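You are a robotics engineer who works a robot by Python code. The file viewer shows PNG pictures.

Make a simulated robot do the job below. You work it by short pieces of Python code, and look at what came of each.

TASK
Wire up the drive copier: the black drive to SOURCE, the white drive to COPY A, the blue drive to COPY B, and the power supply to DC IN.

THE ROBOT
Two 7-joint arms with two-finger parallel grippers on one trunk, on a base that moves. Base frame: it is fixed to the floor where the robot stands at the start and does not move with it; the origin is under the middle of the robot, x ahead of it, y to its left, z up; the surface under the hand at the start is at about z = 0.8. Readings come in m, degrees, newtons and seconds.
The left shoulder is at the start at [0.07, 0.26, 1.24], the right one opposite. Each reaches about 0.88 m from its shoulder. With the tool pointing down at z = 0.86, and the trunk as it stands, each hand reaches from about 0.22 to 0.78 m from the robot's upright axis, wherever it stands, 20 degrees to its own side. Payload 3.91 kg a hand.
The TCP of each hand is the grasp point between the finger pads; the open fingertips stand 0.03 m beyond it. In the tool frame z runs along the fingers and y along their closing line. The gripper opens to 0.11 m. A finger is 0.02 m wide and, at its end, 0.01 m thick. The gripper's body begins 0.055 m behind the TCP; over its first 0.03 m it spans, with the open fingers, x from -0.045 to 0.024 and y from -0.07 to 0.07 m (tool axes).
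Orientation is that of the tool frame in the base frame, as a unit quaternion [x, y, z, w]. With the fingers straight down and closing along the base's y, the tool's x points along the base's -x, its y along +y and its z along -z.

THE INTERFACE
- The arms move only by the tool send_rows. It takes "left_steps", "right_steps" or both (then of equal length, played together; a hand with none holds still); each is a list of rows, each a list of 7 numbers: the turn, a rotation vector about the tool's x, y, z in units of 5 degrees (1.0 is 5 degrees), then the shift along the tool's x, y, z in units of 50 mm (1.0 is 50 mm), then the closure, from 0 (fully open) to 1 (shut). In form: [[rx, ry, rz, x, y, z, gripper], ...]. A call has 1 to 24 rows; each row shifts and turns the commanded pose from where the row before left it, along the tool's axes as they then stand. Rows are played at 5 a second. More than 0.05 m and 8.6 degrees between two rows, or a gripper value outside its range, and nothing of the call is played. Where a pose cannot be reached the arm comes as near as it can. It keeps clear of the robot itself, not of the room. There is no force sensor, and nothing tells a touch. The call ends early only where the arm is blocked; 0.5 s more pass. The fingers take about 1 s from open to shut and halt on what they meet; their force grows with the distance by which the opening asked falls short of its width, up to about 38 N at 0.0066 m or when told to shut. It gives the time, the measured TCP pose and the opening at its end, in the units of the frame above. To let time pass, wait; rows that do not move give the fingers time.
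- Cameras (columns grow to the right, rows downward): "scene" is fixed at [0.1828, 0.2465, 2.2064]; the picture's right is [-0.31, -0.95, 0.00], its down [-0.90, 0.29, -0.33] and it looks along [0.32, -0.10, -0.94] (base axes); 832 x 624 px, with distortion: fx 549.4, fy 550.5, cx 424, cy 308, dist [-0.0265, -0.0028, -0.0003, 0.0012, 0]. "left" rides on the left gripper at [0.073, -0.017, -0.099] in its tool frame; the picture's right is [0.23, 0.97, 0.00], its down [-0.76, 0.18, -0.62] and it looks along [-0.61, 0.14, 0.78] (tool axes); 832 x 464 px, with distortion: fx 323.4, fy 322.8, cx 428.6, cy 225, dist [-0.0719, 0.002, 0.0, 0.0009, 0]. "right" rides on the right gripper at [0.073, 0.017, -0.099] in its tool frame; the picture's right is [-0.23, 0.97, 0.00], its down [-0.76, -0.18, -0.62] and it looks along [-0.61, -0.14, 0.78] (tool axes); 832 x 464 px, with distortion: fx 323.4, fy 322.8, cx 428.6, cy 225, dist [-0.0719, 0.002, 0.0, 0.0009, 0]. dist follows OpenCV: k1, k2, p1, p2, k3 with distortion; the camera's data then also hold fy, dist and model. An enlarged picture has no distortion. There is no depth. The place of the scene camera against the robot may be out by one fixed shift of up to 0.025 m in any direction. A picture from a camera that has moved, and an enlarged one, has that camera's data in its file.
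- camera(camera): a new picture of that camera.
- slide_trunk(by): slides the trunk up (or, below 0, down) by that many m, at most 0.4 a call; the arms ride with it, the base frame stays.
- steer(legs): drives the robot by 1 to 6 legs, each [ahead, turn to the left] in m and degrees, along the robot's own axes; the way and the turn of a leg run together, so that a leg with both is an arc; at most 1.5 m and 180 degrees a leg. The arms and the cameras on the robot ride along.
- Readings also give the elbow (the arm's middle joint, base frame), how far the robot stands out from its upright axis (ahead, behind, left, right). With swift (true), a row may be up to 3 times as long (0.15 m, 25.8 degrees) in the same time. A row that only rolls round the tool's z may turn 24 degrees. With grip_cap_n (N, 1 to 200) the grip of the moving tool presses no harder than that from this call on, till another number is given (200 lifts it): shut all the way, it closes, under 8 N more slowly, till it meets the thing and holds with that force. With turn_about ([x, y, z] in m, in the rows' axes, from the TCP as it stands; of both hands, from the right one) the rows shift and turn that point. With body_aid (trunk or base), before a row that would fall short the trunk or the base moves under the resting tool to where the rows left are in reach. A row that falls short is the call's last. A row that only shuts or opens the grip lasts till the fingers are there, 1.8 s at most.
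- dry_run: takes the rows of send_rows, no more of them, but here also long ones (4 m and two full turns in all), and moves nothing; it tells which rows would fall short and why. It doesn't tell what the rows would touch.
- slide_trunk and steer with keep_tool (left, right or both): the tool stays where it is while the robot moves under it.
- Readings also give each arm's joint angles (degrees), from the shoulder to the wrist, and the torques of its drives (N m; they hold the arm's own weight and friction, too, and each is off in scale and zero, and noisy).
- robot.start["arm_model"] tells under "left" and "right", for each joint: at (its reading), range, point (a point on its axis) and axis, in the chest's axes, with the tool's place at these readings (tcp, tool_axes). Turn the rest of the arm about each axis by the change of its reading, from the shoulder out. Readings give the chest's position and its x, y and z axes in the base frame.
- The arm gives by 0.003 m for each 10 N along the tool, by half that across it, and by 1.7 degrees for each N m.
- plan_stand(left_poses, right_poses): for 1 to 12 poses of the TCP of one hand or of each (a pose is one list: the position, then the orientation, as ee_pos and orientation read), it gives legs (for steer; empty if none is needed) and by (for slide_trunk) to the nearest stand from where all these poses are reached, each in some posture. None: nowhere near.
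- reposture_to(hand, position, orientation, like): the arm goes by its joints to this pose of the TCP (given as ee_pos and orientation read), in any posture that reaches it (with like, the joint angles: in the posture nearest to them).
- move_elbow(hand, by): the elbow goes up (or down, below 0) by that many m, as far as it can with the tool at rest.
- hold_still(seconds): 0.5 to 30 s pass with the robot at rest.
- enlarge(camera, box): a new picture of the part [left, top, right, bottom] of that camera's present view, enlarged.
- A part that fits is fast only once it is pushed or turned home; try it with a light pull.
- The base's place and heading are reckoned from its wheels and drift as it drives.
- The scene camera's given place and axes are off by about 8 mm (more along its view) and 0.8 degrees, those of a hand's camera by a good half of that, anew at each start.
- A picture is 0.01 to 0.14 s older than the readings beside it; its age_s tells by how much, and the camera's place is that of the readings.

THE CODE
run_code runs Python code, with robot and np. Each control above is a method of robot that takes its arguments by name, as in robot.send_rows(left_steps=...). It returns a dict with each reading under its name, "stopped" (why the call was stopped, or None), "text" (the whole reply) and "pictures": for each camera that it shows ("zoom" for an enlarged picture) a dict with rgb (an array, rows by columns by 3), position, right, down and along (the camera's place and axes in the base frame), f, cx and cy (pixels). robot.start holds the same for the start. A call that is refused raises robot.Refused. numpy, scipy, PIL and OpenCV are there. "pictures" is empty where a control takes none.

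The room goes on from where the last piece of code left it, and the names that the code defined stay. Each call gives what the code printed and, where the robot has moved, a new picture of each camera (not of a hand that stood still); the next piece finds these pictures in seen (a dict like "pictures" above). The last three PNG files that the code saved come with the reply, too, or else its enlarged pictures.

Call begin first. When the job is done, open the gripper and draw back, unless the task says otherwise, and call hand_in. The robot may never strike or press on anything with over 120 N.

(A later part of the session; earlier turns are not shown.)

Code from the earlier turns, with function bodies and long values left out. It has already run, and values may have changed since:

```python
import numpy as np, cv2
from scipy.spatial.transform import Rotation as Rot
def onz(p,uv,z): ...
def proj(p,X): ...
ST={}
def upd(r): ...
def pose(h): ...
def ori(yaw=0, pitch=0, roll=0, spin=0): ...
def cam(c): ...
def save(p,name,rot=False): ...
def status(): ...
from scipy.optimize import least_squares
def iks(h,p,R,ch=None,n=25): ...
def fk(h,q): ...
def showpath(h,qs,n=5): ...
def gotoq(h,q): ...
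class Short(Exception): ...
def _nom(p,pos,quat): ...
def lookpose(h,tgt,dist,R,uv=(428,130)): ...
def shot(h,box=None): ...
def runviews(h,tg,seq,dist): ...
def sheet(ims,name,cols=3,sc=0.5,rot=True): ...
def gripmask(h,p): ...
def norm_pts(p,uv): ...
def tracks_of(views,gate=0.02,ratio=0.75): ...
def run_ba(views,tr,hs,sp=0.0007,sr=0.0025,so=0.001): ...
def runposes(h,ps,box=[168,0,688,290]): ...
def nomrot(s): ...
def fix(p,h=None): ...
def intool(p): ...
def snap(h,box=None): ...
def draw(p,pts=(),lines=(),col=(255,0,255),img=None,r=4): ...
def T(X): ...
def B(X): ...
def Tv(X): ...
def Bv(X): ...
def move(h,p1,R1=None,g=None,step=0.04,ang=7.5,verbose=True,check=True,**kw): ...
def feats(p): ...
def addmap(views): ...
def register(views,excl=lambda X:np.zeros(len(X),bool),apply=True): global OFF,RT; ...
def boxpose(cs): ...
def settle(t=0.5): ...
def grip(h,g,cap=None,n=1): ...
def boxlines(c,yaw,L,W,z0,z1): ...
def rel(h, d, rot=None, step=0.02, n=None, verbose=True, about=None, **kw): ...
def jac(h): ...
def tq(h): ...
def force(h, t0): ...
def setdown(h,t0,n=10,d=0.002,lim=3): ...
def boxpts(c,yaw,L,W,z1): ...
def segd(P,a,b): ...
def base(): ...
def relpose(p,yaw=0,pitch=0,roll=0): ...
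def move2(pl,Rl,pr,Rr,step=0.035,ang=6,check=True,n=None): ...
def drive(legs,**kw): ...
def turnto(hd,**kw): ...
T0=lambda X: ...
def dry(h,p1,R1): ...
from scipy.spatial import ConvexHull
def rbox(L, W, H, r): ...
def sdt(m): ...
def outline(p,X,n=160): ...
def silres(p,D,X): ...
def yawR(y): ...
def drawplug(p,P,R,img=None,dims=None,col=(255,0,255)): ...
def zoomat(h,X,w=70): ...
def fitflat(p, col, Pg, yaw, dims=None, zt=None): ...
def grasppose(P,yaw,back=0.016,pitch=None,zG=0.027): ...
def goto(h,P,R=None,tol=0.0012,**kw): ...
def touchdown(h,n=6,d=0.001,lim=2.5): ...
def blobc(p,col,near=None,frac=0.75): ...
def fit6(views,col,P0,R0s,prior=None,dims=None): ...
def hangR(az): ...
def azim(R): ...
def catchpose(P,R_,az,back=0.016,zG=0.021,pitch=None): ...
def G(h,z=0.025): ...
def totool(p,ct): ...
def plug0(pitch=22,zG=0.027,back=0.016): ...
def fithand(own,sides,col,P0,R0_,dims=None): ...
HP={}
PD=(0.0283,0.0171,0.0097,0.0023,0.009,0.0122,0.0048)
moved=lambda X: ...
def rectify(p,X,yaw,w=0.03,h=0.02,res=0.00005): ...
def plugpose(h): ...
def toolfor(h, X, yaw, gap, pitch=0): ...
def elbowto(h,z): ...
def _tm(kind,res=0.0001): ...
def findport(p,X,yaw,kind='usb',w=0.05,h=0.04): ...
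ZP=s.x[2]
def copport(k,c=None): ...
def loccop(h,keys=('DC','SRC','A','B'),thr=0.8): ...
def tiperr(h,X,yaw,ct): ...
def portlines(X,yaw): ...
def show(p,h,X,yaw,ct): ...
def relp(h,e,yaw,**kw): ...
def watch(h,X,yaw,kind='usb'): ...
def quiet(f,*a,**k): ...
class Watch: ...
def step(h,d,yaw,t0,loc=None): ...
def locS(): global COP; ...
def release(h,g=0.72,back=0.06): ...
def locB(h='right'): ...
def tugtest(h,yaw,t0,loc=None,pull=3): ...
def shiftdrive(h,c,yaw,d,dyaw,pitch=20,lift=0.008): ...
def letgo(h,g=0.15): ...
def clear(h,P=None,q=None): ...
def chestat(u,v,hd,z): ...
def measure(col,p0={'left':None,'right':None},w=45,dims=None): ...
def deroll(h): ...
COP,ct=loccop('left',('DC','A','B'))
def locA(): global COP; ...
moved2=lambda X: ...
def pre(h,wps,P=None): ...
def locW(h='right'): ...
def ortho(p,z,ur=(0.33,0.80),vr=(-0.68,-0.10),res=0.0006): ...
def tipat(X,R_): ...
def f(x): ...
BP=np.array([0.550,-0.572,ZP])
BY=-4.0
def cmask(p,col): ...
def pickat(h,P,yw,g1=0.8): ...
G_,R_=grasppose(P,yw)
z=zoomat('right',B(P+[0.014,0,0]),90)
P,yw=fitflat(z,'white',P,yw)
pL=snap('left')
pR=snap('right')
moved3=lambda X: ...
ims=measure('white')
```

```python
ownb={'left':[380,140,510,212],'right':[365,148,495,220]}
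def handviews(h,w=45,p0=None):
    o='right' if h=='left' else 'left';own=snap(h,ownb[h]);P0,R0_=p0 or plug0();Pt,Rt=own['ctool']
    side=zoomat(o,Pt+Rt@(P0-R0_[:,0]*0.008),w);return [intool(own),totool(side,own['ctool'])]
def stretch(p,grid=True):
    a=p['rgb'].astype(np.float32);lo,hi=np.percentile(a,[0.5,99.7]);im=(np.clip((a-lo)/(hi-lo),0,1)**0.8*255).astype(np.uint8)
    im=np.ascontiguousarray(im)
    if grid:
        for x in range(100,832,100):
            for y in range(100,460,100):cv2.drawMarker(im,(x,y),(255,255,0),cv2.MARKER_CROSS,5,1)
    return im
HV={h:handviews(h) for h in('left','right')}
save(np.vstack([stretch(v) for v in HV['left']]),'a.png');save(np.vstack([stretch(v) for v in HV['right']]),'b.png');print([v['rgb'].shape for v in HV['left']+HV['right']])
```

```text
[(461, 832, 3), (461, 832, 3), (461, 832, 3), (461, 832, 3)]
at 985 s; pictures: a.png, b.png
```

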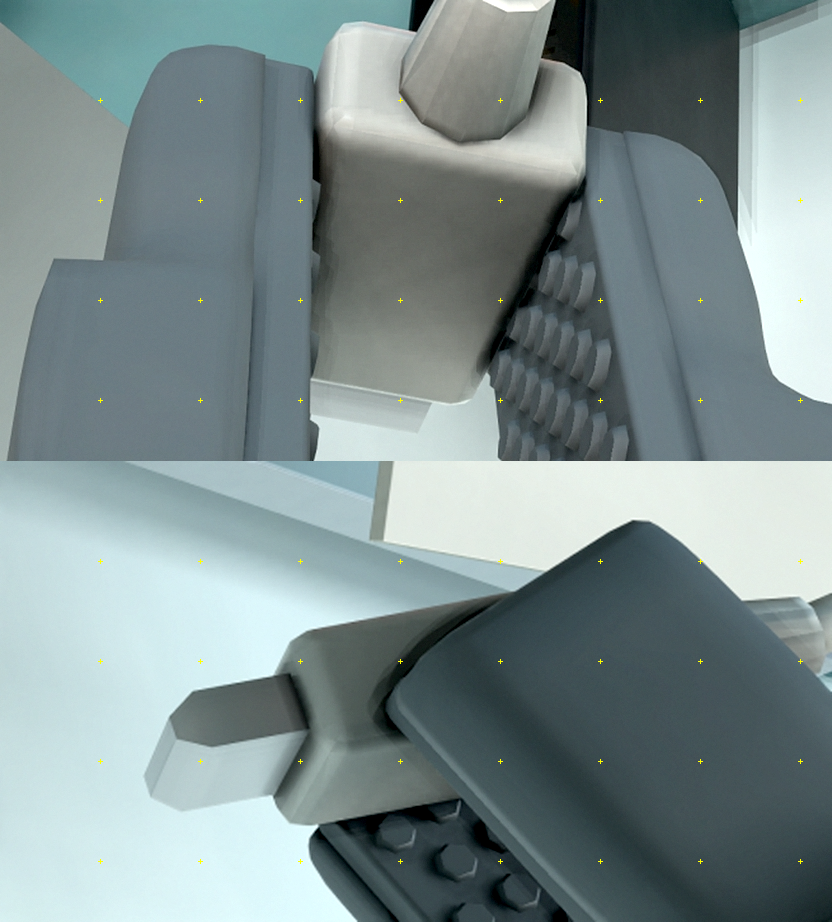

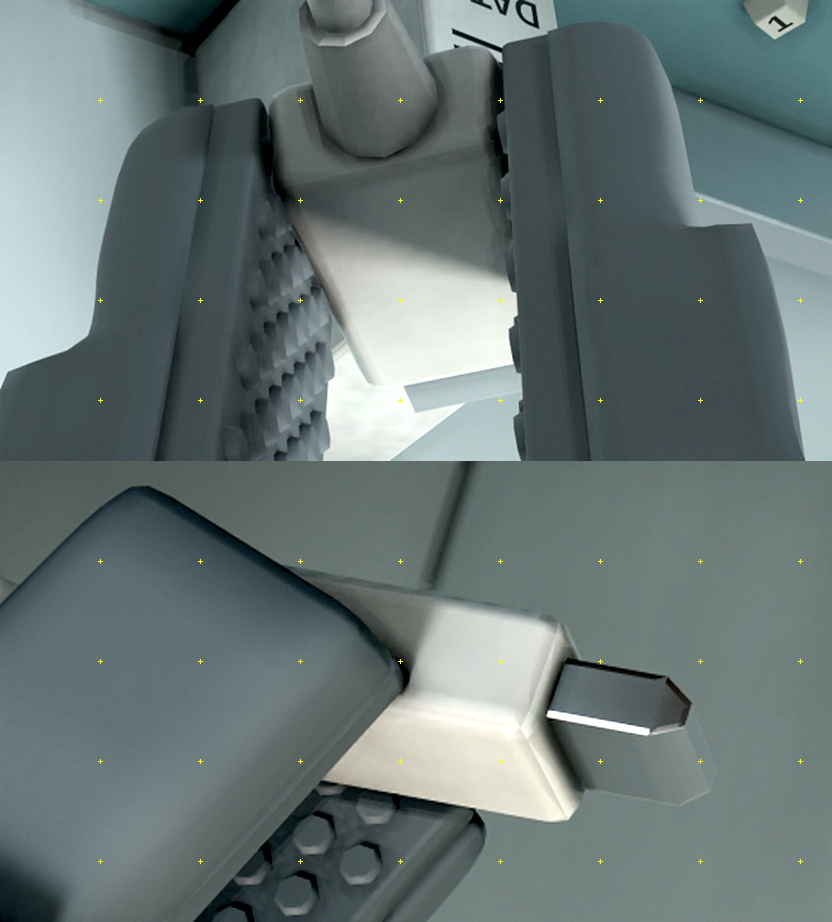

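```python
def hulld(p,X,pts):
    u=proj(p,X);hu=ConvexHull(u);return (np.c_[pts,np.ones(len(pts))]@hu.equations.T).max(1)
def fitpts(vs,pts,dims=None,p0=None,free=False):
    dims=dims or PD;X=rbox(*dims[:4]);P0,R0_=p0 or plug0()
    def get(x):
        R=R0_@Rot.from_rotvec(x[3:6]*50).as_matrix();return P0-R0_[:,0]*0.014+x[:3]+R[:,0]*0.014,R
    def f(x):
        P,R=get(x)
        return np.concatenate([hulld(p,P+X@R.T+(x[6:9] if i else 0),np.array(q,float))/1.5 for i,(p,q) in enumerate(zip(vs,pts))]+[[x[1]/0.0005,x[3]*50/0.008,x[5]*50/0.008],x[6:9]/0.001])
    s=least_squares(f,np.zeros(9),x_scale=0.001);s=least_squares(f,s.x,loss='soft_l1',x_scale=0.001);x=s.x;P,R=get(x)
    print('front',(P*1000).round(2),'pitch',round(np.degrees(np.arctan2(R[2,0],-R[0,0])),1),'roll/yaw',np.degrees(x[[3,5]]*50).round(1),'offs',(x[6:]*1000).round(1),'res',np.abs(s.fun[:-6]*1.5).mean().round(2))
    return P,R,[drawplug(p,P+(x[6:9] if i else 0),R,img=stretch(p,False),dims=dims) for i,p in enumerate(vs)]
PT={'left':[[(345,23),(380,26),(410,32),(548,60),(570,66),(586,90),(586,130),(585,168),(560,225),(520,300),(488,368),(470,398),(450,403),(400,394),(330,381),(325,50),(316,85)],
 [(310,169),(400,152),(500,132),(288,184),(275,336),(285,356),(305,364),(380,351),(450,338)]],
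'right':[[(285,90),(305,84),(435,55),(470,46),(490,50),(270,110),(273,170),(285,205),(320,280),(345,340),(365,378),(385,385),(450,374),(510,363)],
 [(300,107),(430,131),(540,152),(565,163),(578,194),(584,331),(572,355),(550,361),(450,343),(340,322)]]}
ims=[]
for h in('left','right'):
    P,R_,im=fitpts(HV[h],PT[h]);HP[h]=(P,R_);ims+=im
sheet(ims,'a.png',2,0.7,False)
```

```text
front [-13.03   0.27  32.66] pitch 22.2 roll/yaw [0.1 0.3] offs [-3.1 -0.   1.8] res 0.71
front [-17.39   0.03  34.25] pitch 22.1 roll/yaw [-0.5 -0.1] offs [ 0.3  3.  -0.8] res 0.71
at 985 s; pictures: a.png
```

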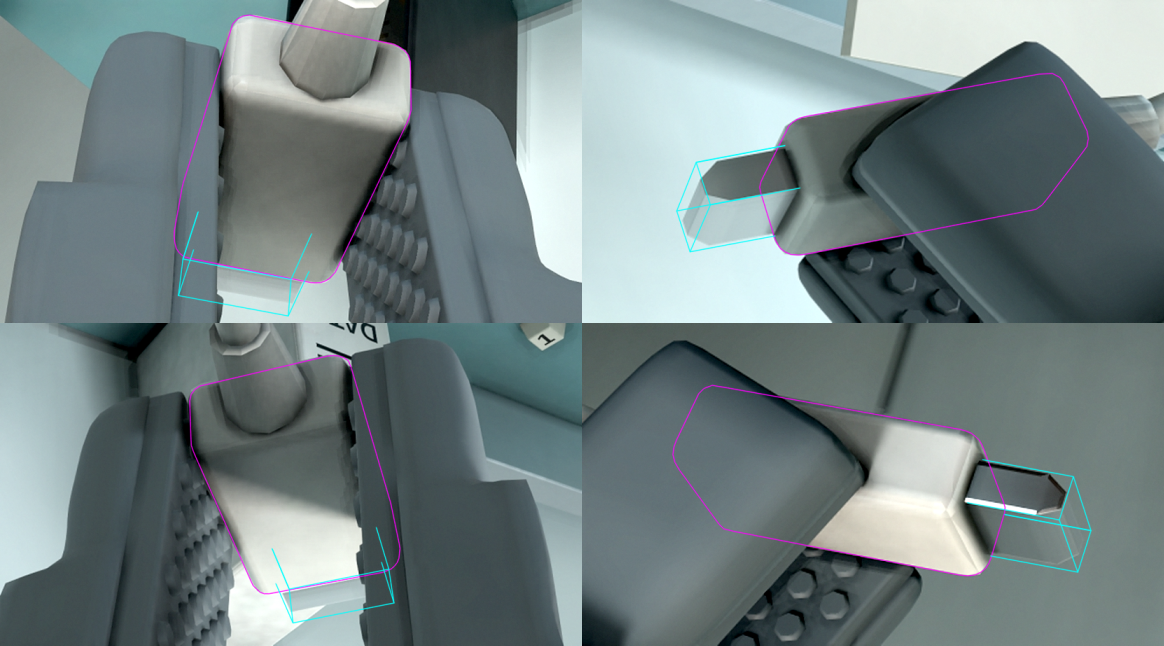

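```python
for h in('left','right'):deroll(h)
BC=np.array([0.614,-0.577])
for st in((0.06,-0.30,-25,1.38),(0.08,-0.30,-35,1.36)):
    ch=chestat(*st);print(st)
    for nm,h,(P,R_) in(('COPY B','left',toolfor('left',copport('B'),COP[3],0.0)),('brace180','left',(B([0.645,-0.579,0.945]),ori(176,0))),('brace0','left',(B([0.655,-0.58,0.945]),ori(-4,-10))),('push','left',(B([0.70,-0.56,0.93]),ori(-110,40))),('blue','right',toolfor('right',B(BP),BY,0.0))):
        for q,e,m,pts in iks(h,P,R_,ch,n=10)[:2]: print('  ',nm,q.round().astype(int),round(m),T(pts[3]).round(2),T(pts[5]).round(2))
```

```text
left [-13.    0.3  32.7] 22.2
right [-17.4   0.   34.3] 22.1
(0.06, -0.3, -25, 1.38)
   COPY B [ 12  18 -45 102  17 -91  53] 24 [ 0.36 -0.05  1.03] [ 0.49 -0.33  1.05]
   COPY B [  75   14 -126   98  -61  -41 -159] 13 [ 0.58 -0.18  1.26] [ 0.49 -0.33  1.05]
   brace180 [  57  -18  -15   23  -24  -81 -112] 5 [ 0.47 -0.34  1.21] [ 0.65 -0.58  1.13]
   push [  70   -3 -131   18  -10   50   73] 16 [ 0.53 -0.28  1.23] [ 0.74 -0.45  1.08]
   push [ 56 -12  36  18 -11 -71 -87] 11 [ 0.5  -0.29  1.19] [ 0.74 -0.45  1.08]
   blue [ 25   6 -38  83 -50 -71  67] 29 [ 0.17 -0.67  1.05] [ 0.44 -0.56  1.05]
   blue [ 34  11 -50  81 -57 -64  86] 27 [ 0.2  -0.7   1.08] [ 0.44 -0.56  1.05]
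(0.08, -0.3, -35, 1.36)
   COPY B [  5  27 -41 115  15 -96  64] 19 [ 0.42 -0.03  1.02] [ 0.49 -0.33  1.05]
   brace180 [  83   -1 -116   48  -65   12   -6] 19 [ 0.57 -0.37  1.3 ] [ 0.65 -0.58  1.13]
   brace180 [  42  -12    0   58  -41 -104 -101] 11 [ 0.46 -0.35  1.1 ] [ 0.65 -0.58  1.13]
   brace0 [ 58  -7   5  26 -63 -93  99] 16 [ 0.53 -0.36  1.18] [ 0.69 -0.58  1.13]
   brace0 [  46  -13   -9   49   22 -105   25] 10 [ 0.47 -0.36  1.13] [ 0.69 -0.58  1.13]
   push [ 66  24 -85  54 -46  15  43] 38 [ 0.63 -0.22  1.22] [ 0.74 -0.45  1.08]
   push [ 45  -5  38  43 -69 -79 -31] 15 [ 0.51 -0.31  1.11] [ 0.74 -0.45  1.08]
   blue [ 28  -1 -41  80 -53 -73  64] 22 [ 0.16 -0.64  1.04] [ 0.44 -0.56  1.05]
at 985 s; pictures: none, as the robot has not moved
```

```python
move2(*relpose([0.50,0.12,1.25],-35,25),*relpose([0.50,-0.12,1.25],35,25),step=0.02,ang=5)
drive([[0.09,0]])
turnto(-28)
settle();pL=snap('left');pR=snap('right');x=register([pL,pR],moved3,apply=False);status()
```

```text
left at T [ 0.4812 -0.1755  1.2498] err [ 0.9 -0.8 -0.2] w 0.0158 q [106  29 -97 124 -71  -9 151] elb [0.39 0.12 1.52]
right at T [ 0.4743 -0.4142  1.2478] err [-1.   0.4 -2.2] w 0.0157 q [105  29 -96 124 -72  -9 150] elb [ 0.38 -0.71  1.51]
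base [ 0.071 -0.286 -1.574] None
base [  0.064  -0.287 -28.374] None
register: matches 55 inliers 3 shift mm [ -8.9 -11. ] deg 0.35 span [0.02 0.03 0.02]
left [ 0.5643 -0.4166  1.249 ] 0.0158 [106.2, 28.6, -96.9, 124.2, -71.3, -9.4, 151.1] elbow [ 0.6177 -0.1125  1.517 ]
right [ 0.4512 -0.6264  1.2483] 0.0157 [105.2, 28.7, -95.7, 124.0, -71.5, -9.5, 150.0] elbow [ 0.2248 -0.8431  1.5115]
[0.0257, -0.2989, -41.9] [0.029, -0.301, 1.4263] [-0.935, 0.005] [0.53, 0.284, 0.48, 0.479]
at 990 s; pictures: scene, right, left
```

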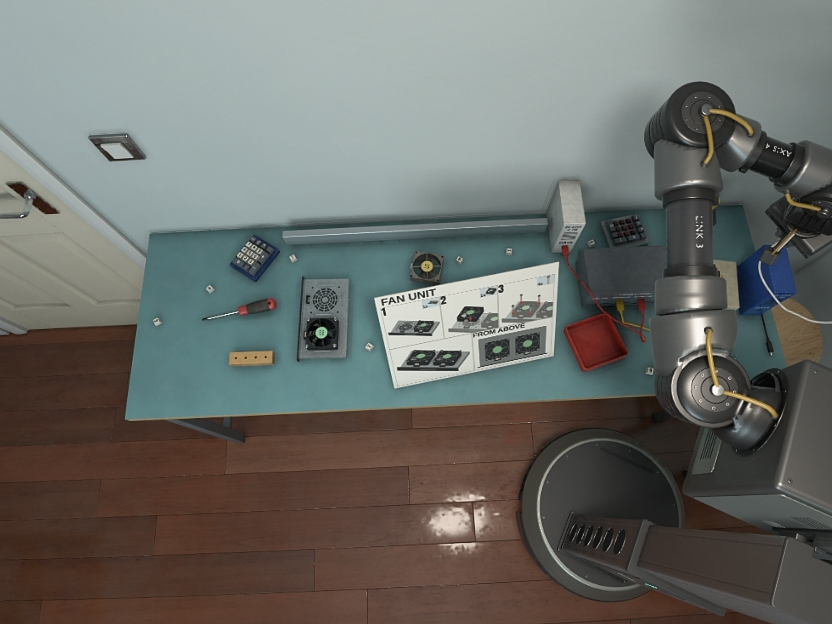

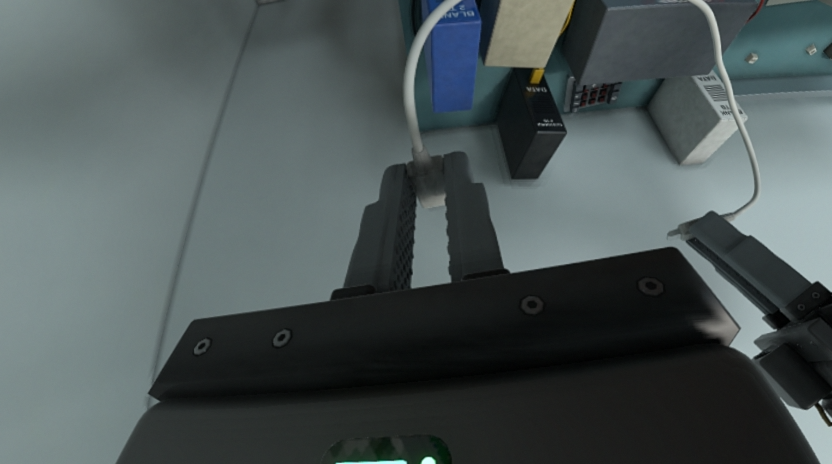

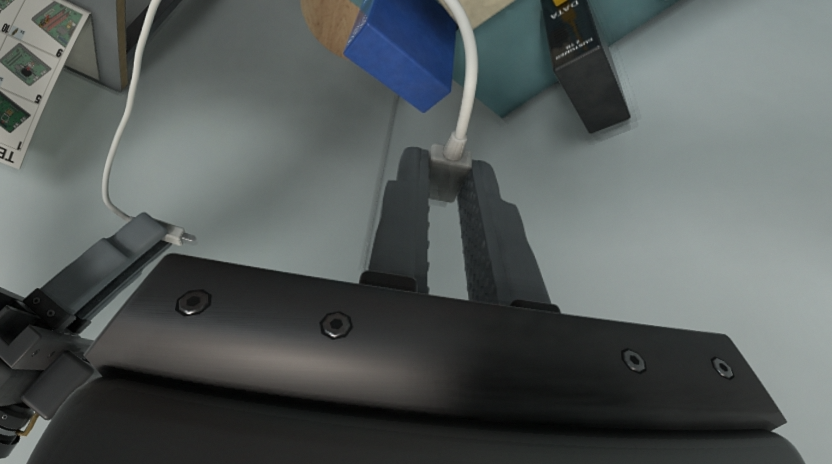

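```python
move2(B([0.55,-0.32,1.04]),ori(-53,42),B([0.54,-0.56,1.19]),ori(10,25),step=0.02,ang=5);print(clear('left'))
move2(B([0.55,-0.33,0.97]),ori(-43,45),B([0.56,-0.55,1.16]),ori(15,22),step=0.02,ang=5);print(clear('left'))
elbowto('left',1.09);print(clear('left'))
print(dry('left',B([0.54,-0.333,0.93]),ori(0,25)))
```

```text
left at T [ 0.5495 -0.3212  1.0397] err [-0.5 -1.2 -0.3] w 0.0158 q [ 54  52 -96 130 -18 -59  93] elb [0.57 0.06 1.28]
right at T [ 0.5399 -0.5613  1.1904] err [-0.1 -1.3  0.4] w 0.0157 q [ 97  13 -98 104 -66 -15 141] elb [ 0.31 -0.78  1.47]
{'upper': 155, 'fore': 153, 'wrist': 188, 'body': 198, 'cam': 215, 'fing': 264}
left at T [ 0.552  -0.3296  0.97  ] err [2.  0.4 0. ] w 0.0158 q [ 37  46 -96 120  25 -62  59] elb [0.52 0.05 1.19]
right at T [ 0.5625 -0.5505  1.1608] err [ 2.5 -0.5  0.8] w 0.0158 q [  94   10 -100   95  -64  -12  131] elb [ 0.32 -0.76  1.45]
{'upper': 91, 'fore': 104, 'wrist': 168, 'body': 193, 'cam': 219, 'fing': 262}
left elbow [0.356  0.0578 1.0899] [ -1  32 -39 120   4 -60  33] None
{'upper': 161, 'fore': 160, 'wrist': 182, 'body': 192, 'cam': 218, 'fing': 261}
every row is in reach
at 998 s; pictures: scene, right, left
```

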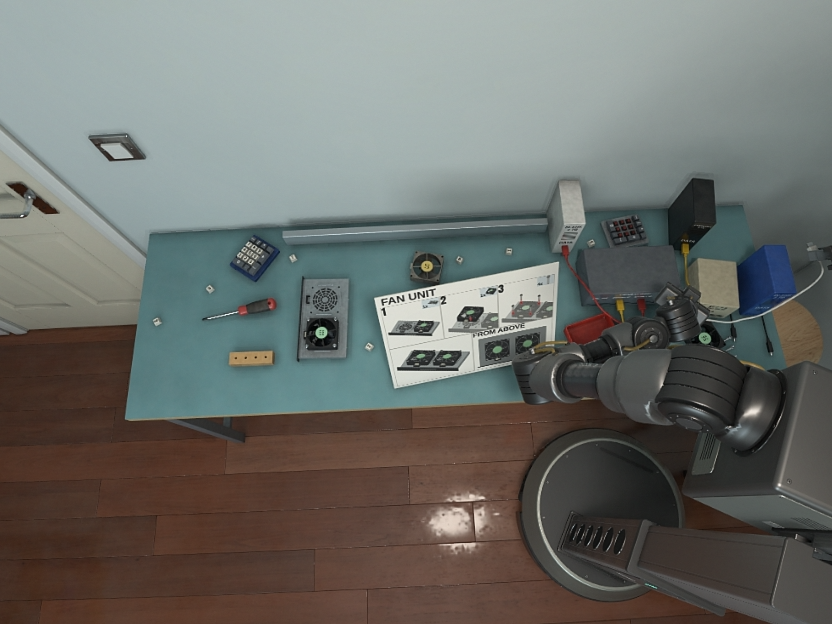

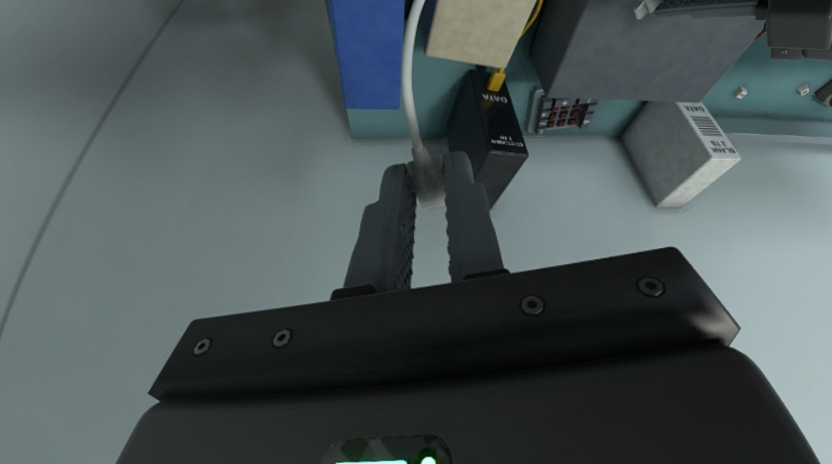

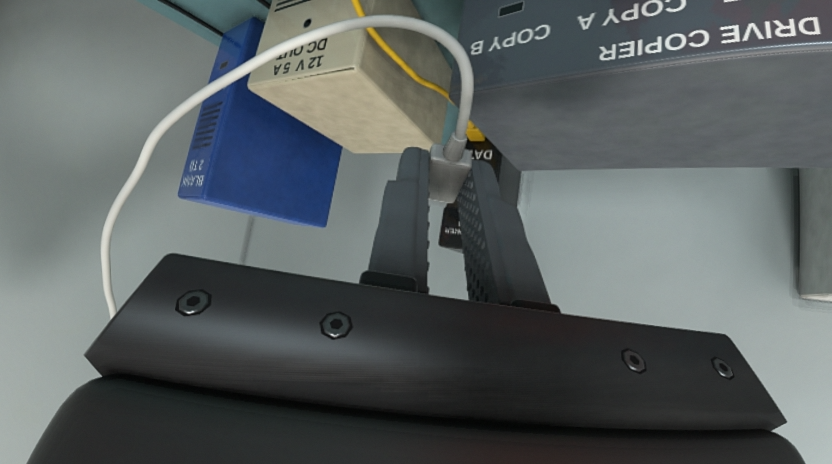

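```python
P,R_=toolfor('left',copport('B'),COP[3],0.035)
move2(P+[0,0,0.045],R_,B([0.55,-0.54,1.13]),ori(30,5),step=0.02,ang=5);settle();print(clear('left'))
for k in('B','DC'):
    z=zoomat('left',copport(k),90);uv,sc=findport(z,copport(k),0,'dc' if k=='DC' else 'usb');print(k,sc,T(onz(z,uv,ZP)),T(copport(k)))
```

```text
left at T [ 0.5251 -0.3335  0.9169] err [-1.4 -0.4  0.4] w 0.0158 q [ 25  23 -79 105  67 -98  38] elb [ 0.45 -0.06  1.1 ]
right at T [ 0.5485 -0.5402  1.1316] err [-1.5 -0.2  1.6] w 0.0158 q [  95    0 -105   80  -72    6  112] elb [ 0.35 -0.7   1.45]
{'upper': 104, 'fore': 119, 'wrist': 274, 'body': 237, 'cam': 320, 'fing': 281}
B 0.35292577743530273 [ 0.6021 -0.3469  0.8454] [ 0.5949 -0.3332  0.8462]
DC 0.9024926424026489 [ 0.5951 -0.1647  0.8454] [ 0.5958 -0.1641  0.8462]
at 1001 s; pictures: scene, right, left, 1837_zoom.png, 1838_zoom.png
```

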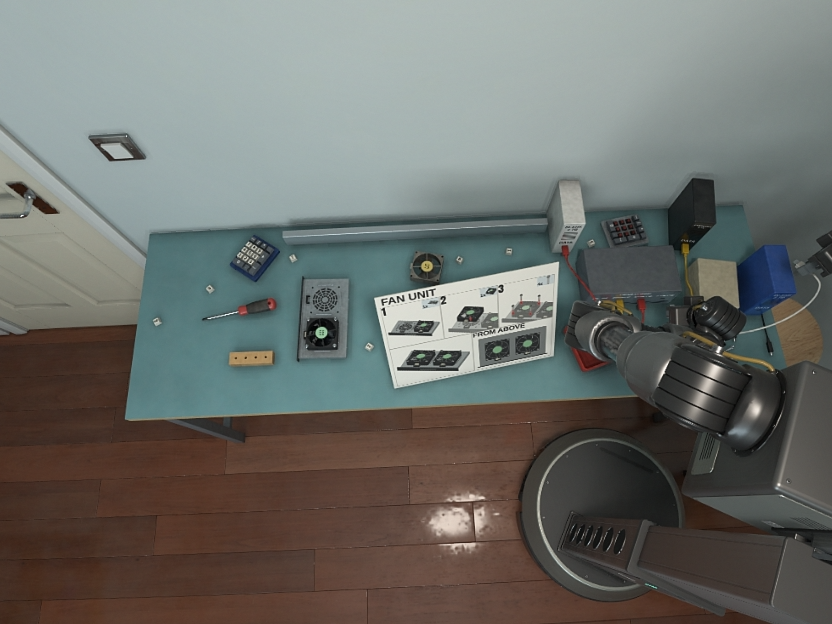

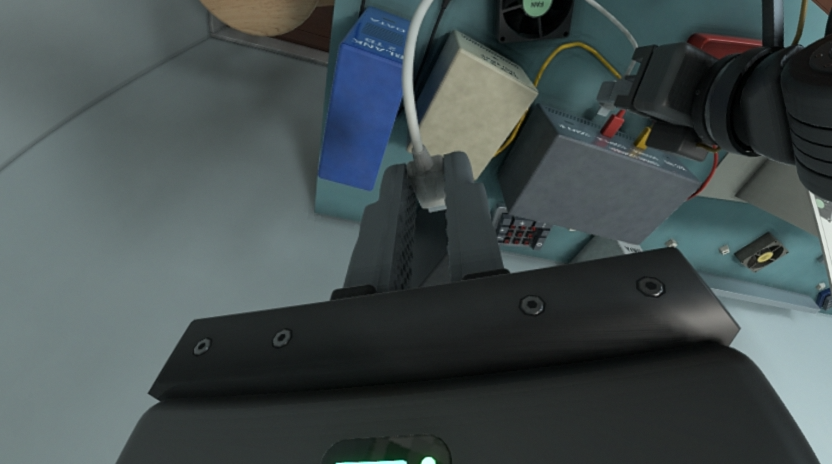

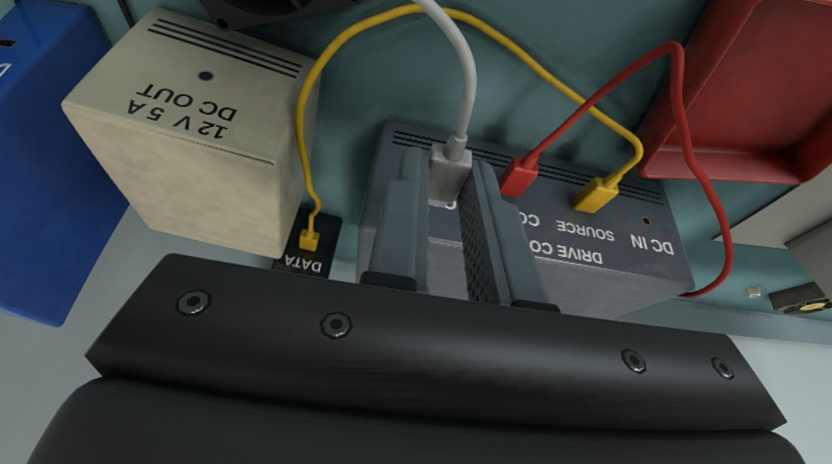

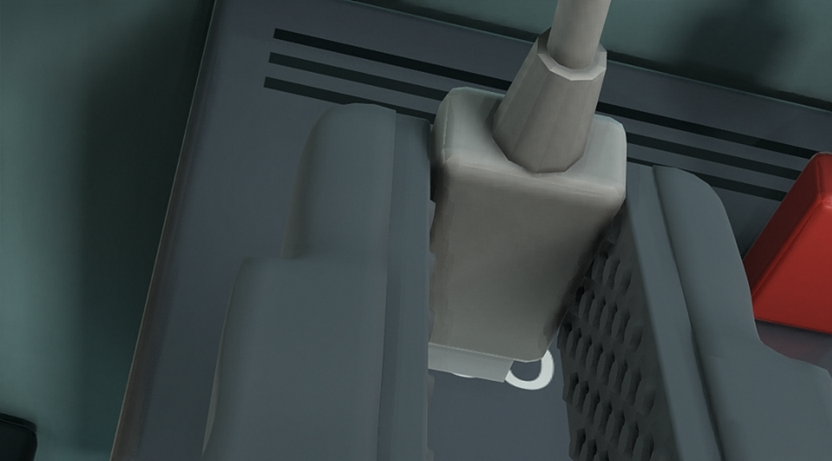

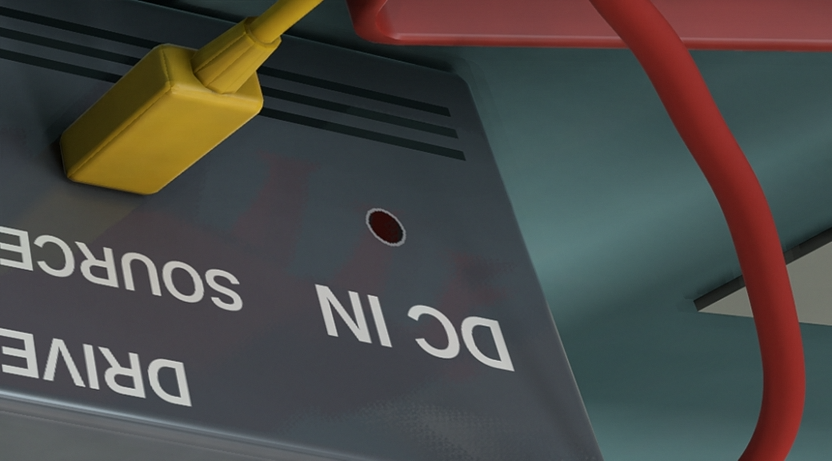

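```python
P,R_=toolfor('left',copport('B'),COP[3],0.014)
goto('left',P+Bv([0,-0.006,-0.001]),R_,step=0.015);print(clear('left'),T(ST['left_elbow']))
COP,ct=loccop('left',('DC','B'),thr=0.7);e,a=tiperr('left',copport('B'),COP[3],ct)
save(show(zoomat('left',copport('B'),70),'left',copport('B'),COP[3],ct),'a.png',True)
save(show(zoomat('right',copport('B'),50),'left',copport('B'),COP[3],ct),'b.png',True)
```

```text
left at T [ 0.5474 -0.3384  0.8704] err mm [-0.2  0.8 -0.1] w 0.0158 q [ 10  12 -52  93  60 -83  20]
{'upper': 167, 'fore': 182, 'wrist': 277, 'body': 236, 'cam': 308, 'fing': 287} [ 0.3546 -0.0866  1.0584]
left copier [ 0.5939 -0.2212  0.8479 -0.8389] ['DC', 'B'] res 1.3
  port - tip (along, left, up) mm [12.66  3.82  0.39] plug angles [-0.1  0.   0.6]
at 1003 s; pictures: scene, left, a.png, b.png
```

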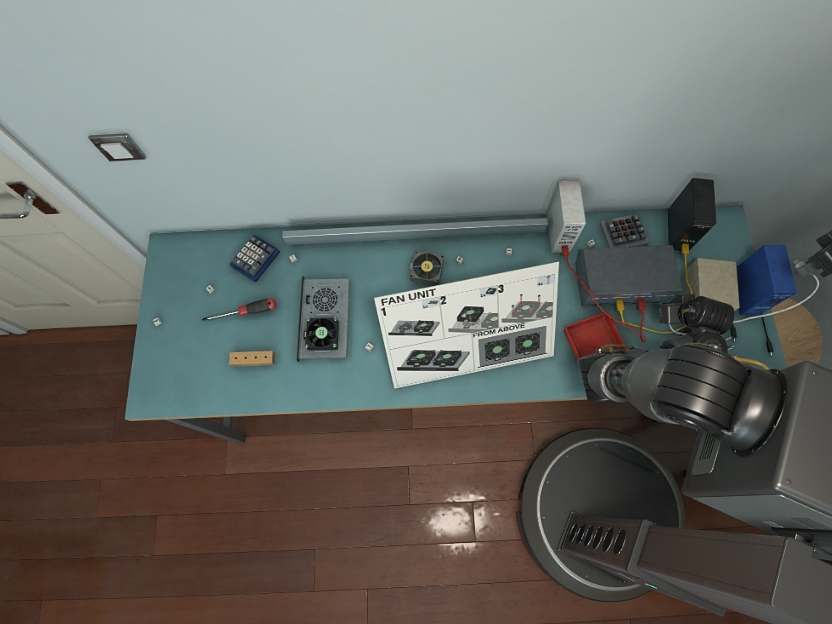

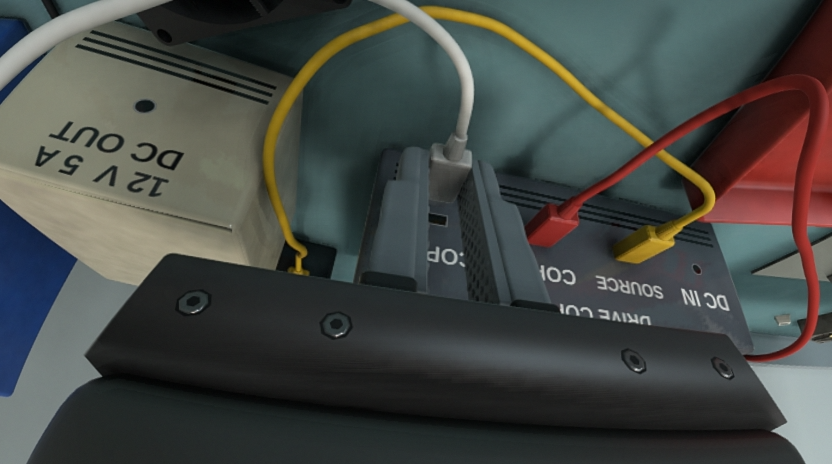

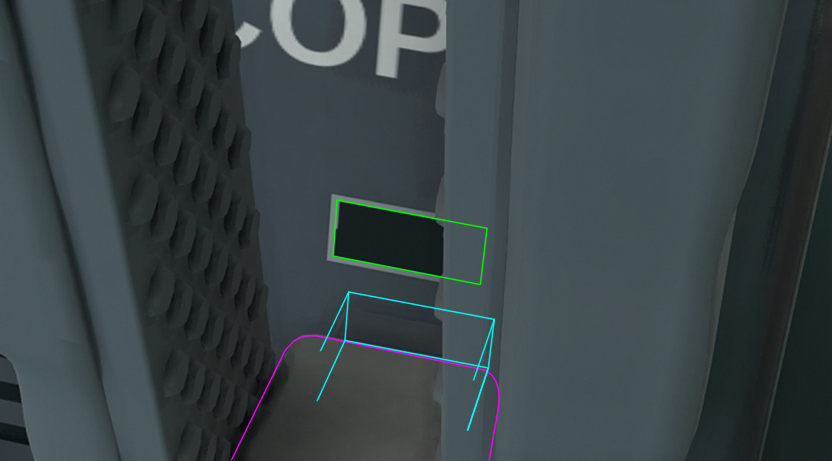

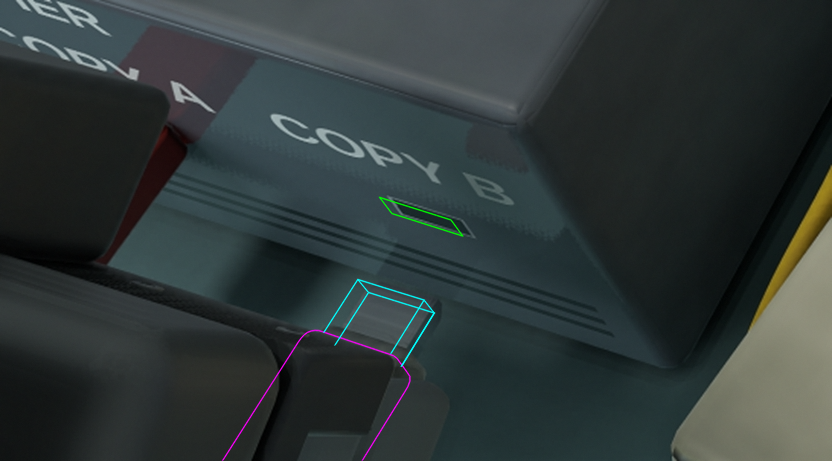

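```python
relp('left',e-[0.004,0,0.0],COP[3],n=3);settle()
ims=[]
def locCB():
    z=zoomat('left',copport('B'),70);ims.append(show(z,'left',copport('B'),COP[3],z['ctool'])[100:400,250:600]);return quiet(tiperr,'left',copport('B'),COP[3],z['ctool'])[0]
print((locCB()*1000).round(2))
z=snap('left',[402,185,472,224]);save(show(z,'left',copport('B'),COP[3],z['ctool']),'a.png',True);save(stretch(z,False),'b.png',True)
```

```text
[4.65 0.58 2.76]
at 1004 s; pictures: scene, left, a.png, b.png
```

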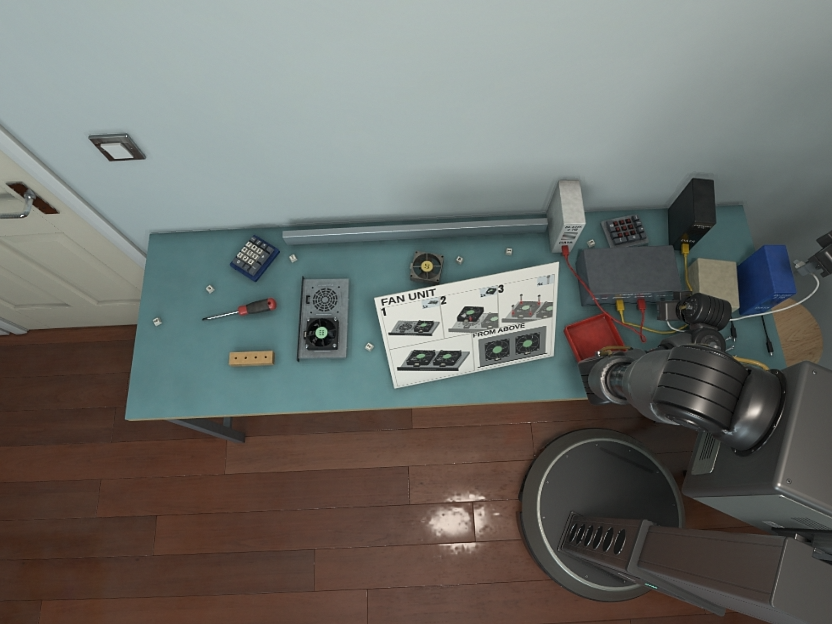

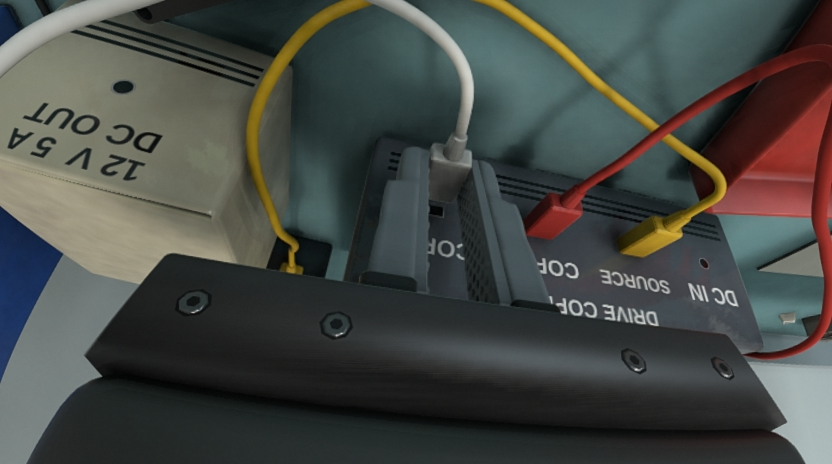

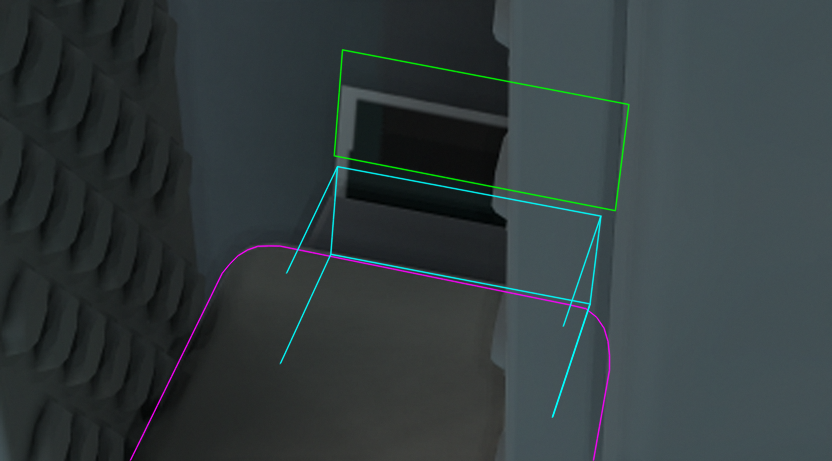

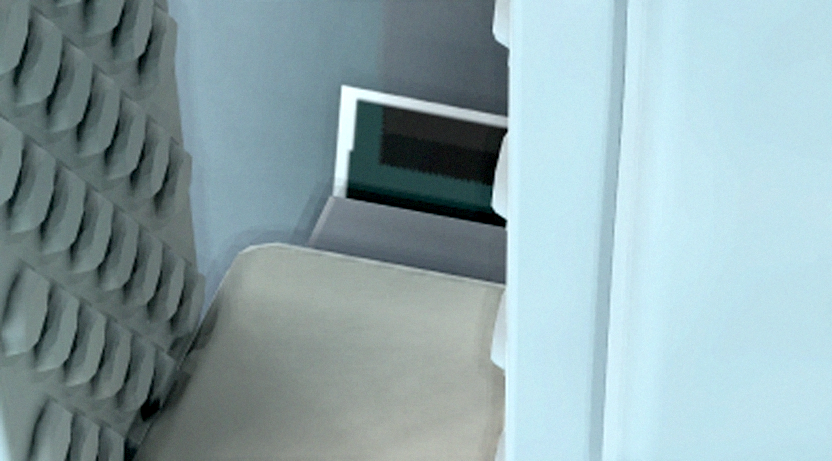

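```python
def peek(h,box=None):
    z=snap(h,box or {'left':[402,185,472,224],'right':[400,185,470,224]}[h]);ims.append(stretch(z,False)[130:461,200:632])
    P,R=z['ctool'];return Tv(P-P00)
relp('left',[0.002,-0.0002,0],COP[3],n=1);settle();ims=[];t0=tq('left');P00=pose('left')[0]
for i in range(6):
    F,e=step('left',0.0015,COP[3],t0,lambda:peek('left'))
    if F[0]>8:break
sheet(ims,'a.png',3,0.8)
```

```text
F [ 2.  -1.9 -4. ] [-0.01 -1.35 -0.15]
F [-0.2  1.4 -1.4] [ 2.31 -2.9   1.62]
F [ 4.1 -1.9 -6.8] [ 2.26 -1.27  1.99]
F [ 6.6 -2.1 -8.7] [ 2.63 -1.43  2.15]
F [ 7.2  0.  -6.3] [ 4.15 -0.38  0.66]
F [ 7.9 -2.  -6.7] [ 4.6  -0.39  0.15]
at 1011 s; pictures: scene, left, a.png
```

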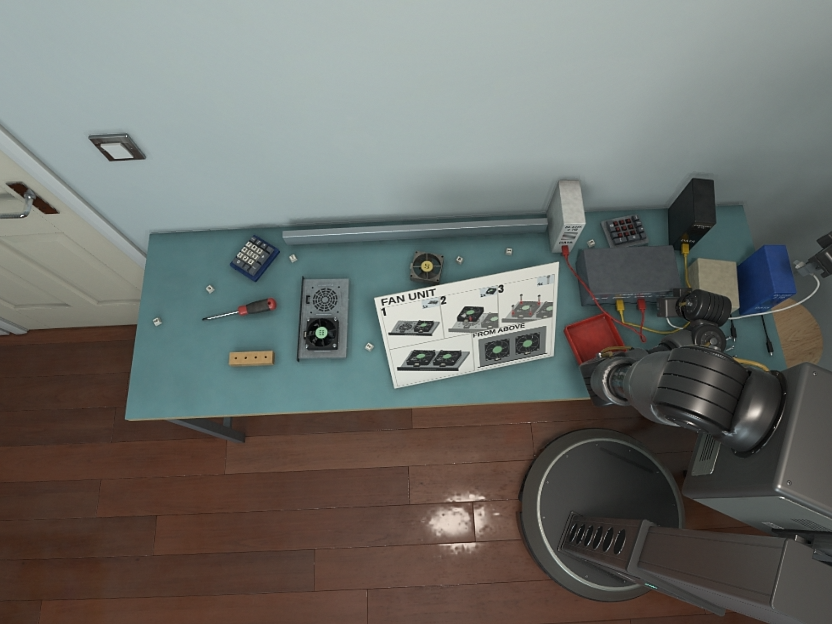

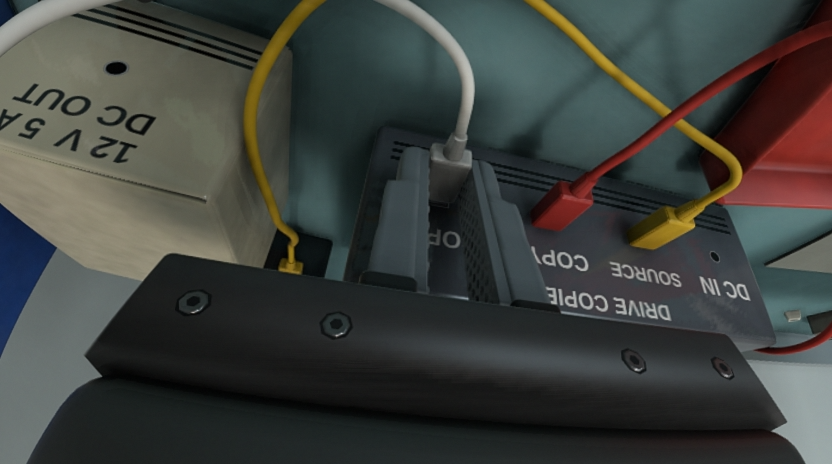

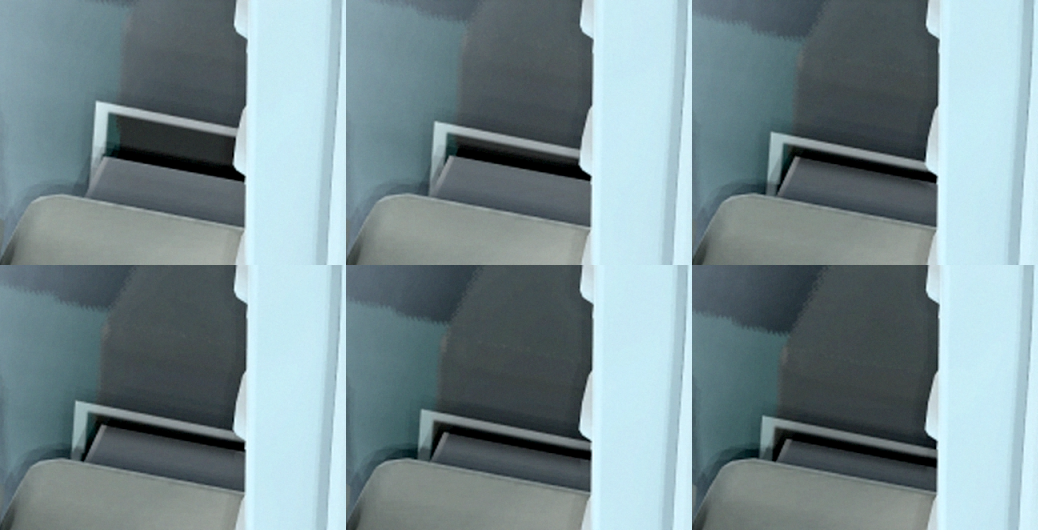

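```python
relp('left',[0,0.0002,0.001],COP[3],n=1);settle();print(force('left',t0).round(1));ims=[]
for i in range(8):
    F,e=step('left',0.0015,COP[3],t0,lambda:peek('left'))
    if F[0]>14:break
sheet(ims,'a.png',3,0.8)
```

```text
[ 7.7  1.1 -2.7]
F [ 9.6  0.7 -2.4] [ 5.33 -2.31  1.94]
F [12.3 -2.1 -5.6] [ 5.97 -1.29  2.21]
F [ 8.6 -0.5 -3.3] [ 9.56 -0.86  1.14]
F [ 8.   2.1 -0.8] [ 9.47 -0.81  1.08]
F [11.3  0.3 -0.5] [ 8.96 -1.    1.71]
F [12.3  2.  -0.9] [11.93 -1.7   1.73]
F [12.2  1.6 -0.3] [11.74 -1.31  1.9 ]
F [13.9  0.8 -5.1] [14.35 -2.36  2.05]
at 1020 s; pictures: scene, left, a.png
```

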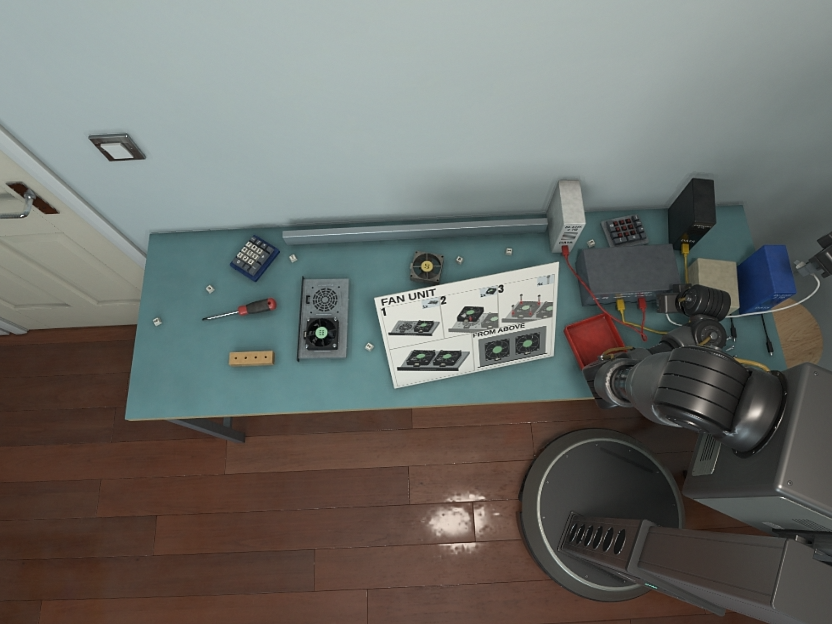

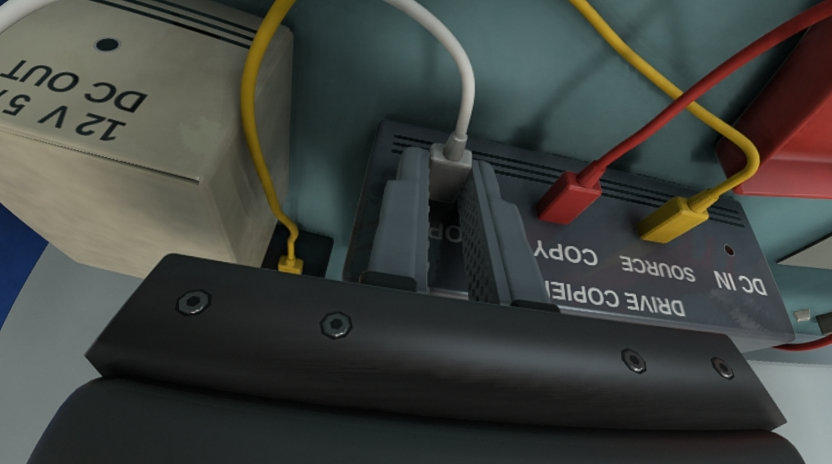

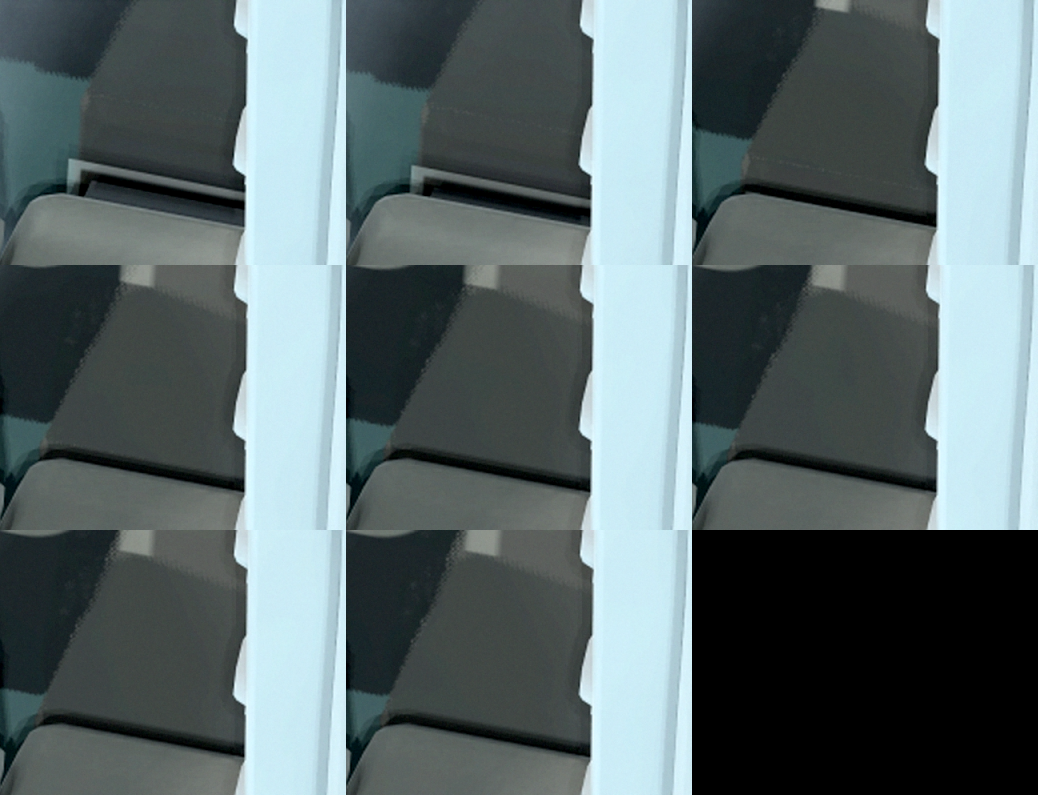

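```python
ims=[];tugtest('left',COP[3],t0,lambda:peek('left'))
sheet(ims,'a.png',4,0.5)
release('left',g=0.72,back=0.07);settle()
save(zoomat('right',copport('B')-Bv([0.008,0,0]),40),'b.png',True);save(zoomat('left',copport('B')-Bv([0.008,0,0]),70),'c.png',True)
```

```text
F [3.7 4.  0.6] [12.89 -3.58  1.09]
F [ 3.9  4.1 -1.4] [13.42 -3.68  1.9 ]
F [ 1.8  5.1 -0.4] [13.33 -3.67  1.89]
F [-0.6  5.1 -0.6] [12.24 -4.1   1.12]
F [-2.5  5.1 -1.6] [14.11 -2.16  1.  ]
F [-3.1  3.4  1.1] [13.42 -1.75  1.07]
F [-3.   2.2 -0.5] [13.04 -2.15  2.  ]
F [ 4.4 -0.1 -3.8] [12.94 -2.21  0.86]
left width 0.0307 None
left at T [ 0.5456 -0.3345  0.9357] err mm [-2.4 -0.3 -0.9] deg [0. 0. 0.] w 0.0307 q [  25   24  -74  106   63 -100   36]
at 1031 s; pictures: scene, left, a.png, b.png, c.png
```

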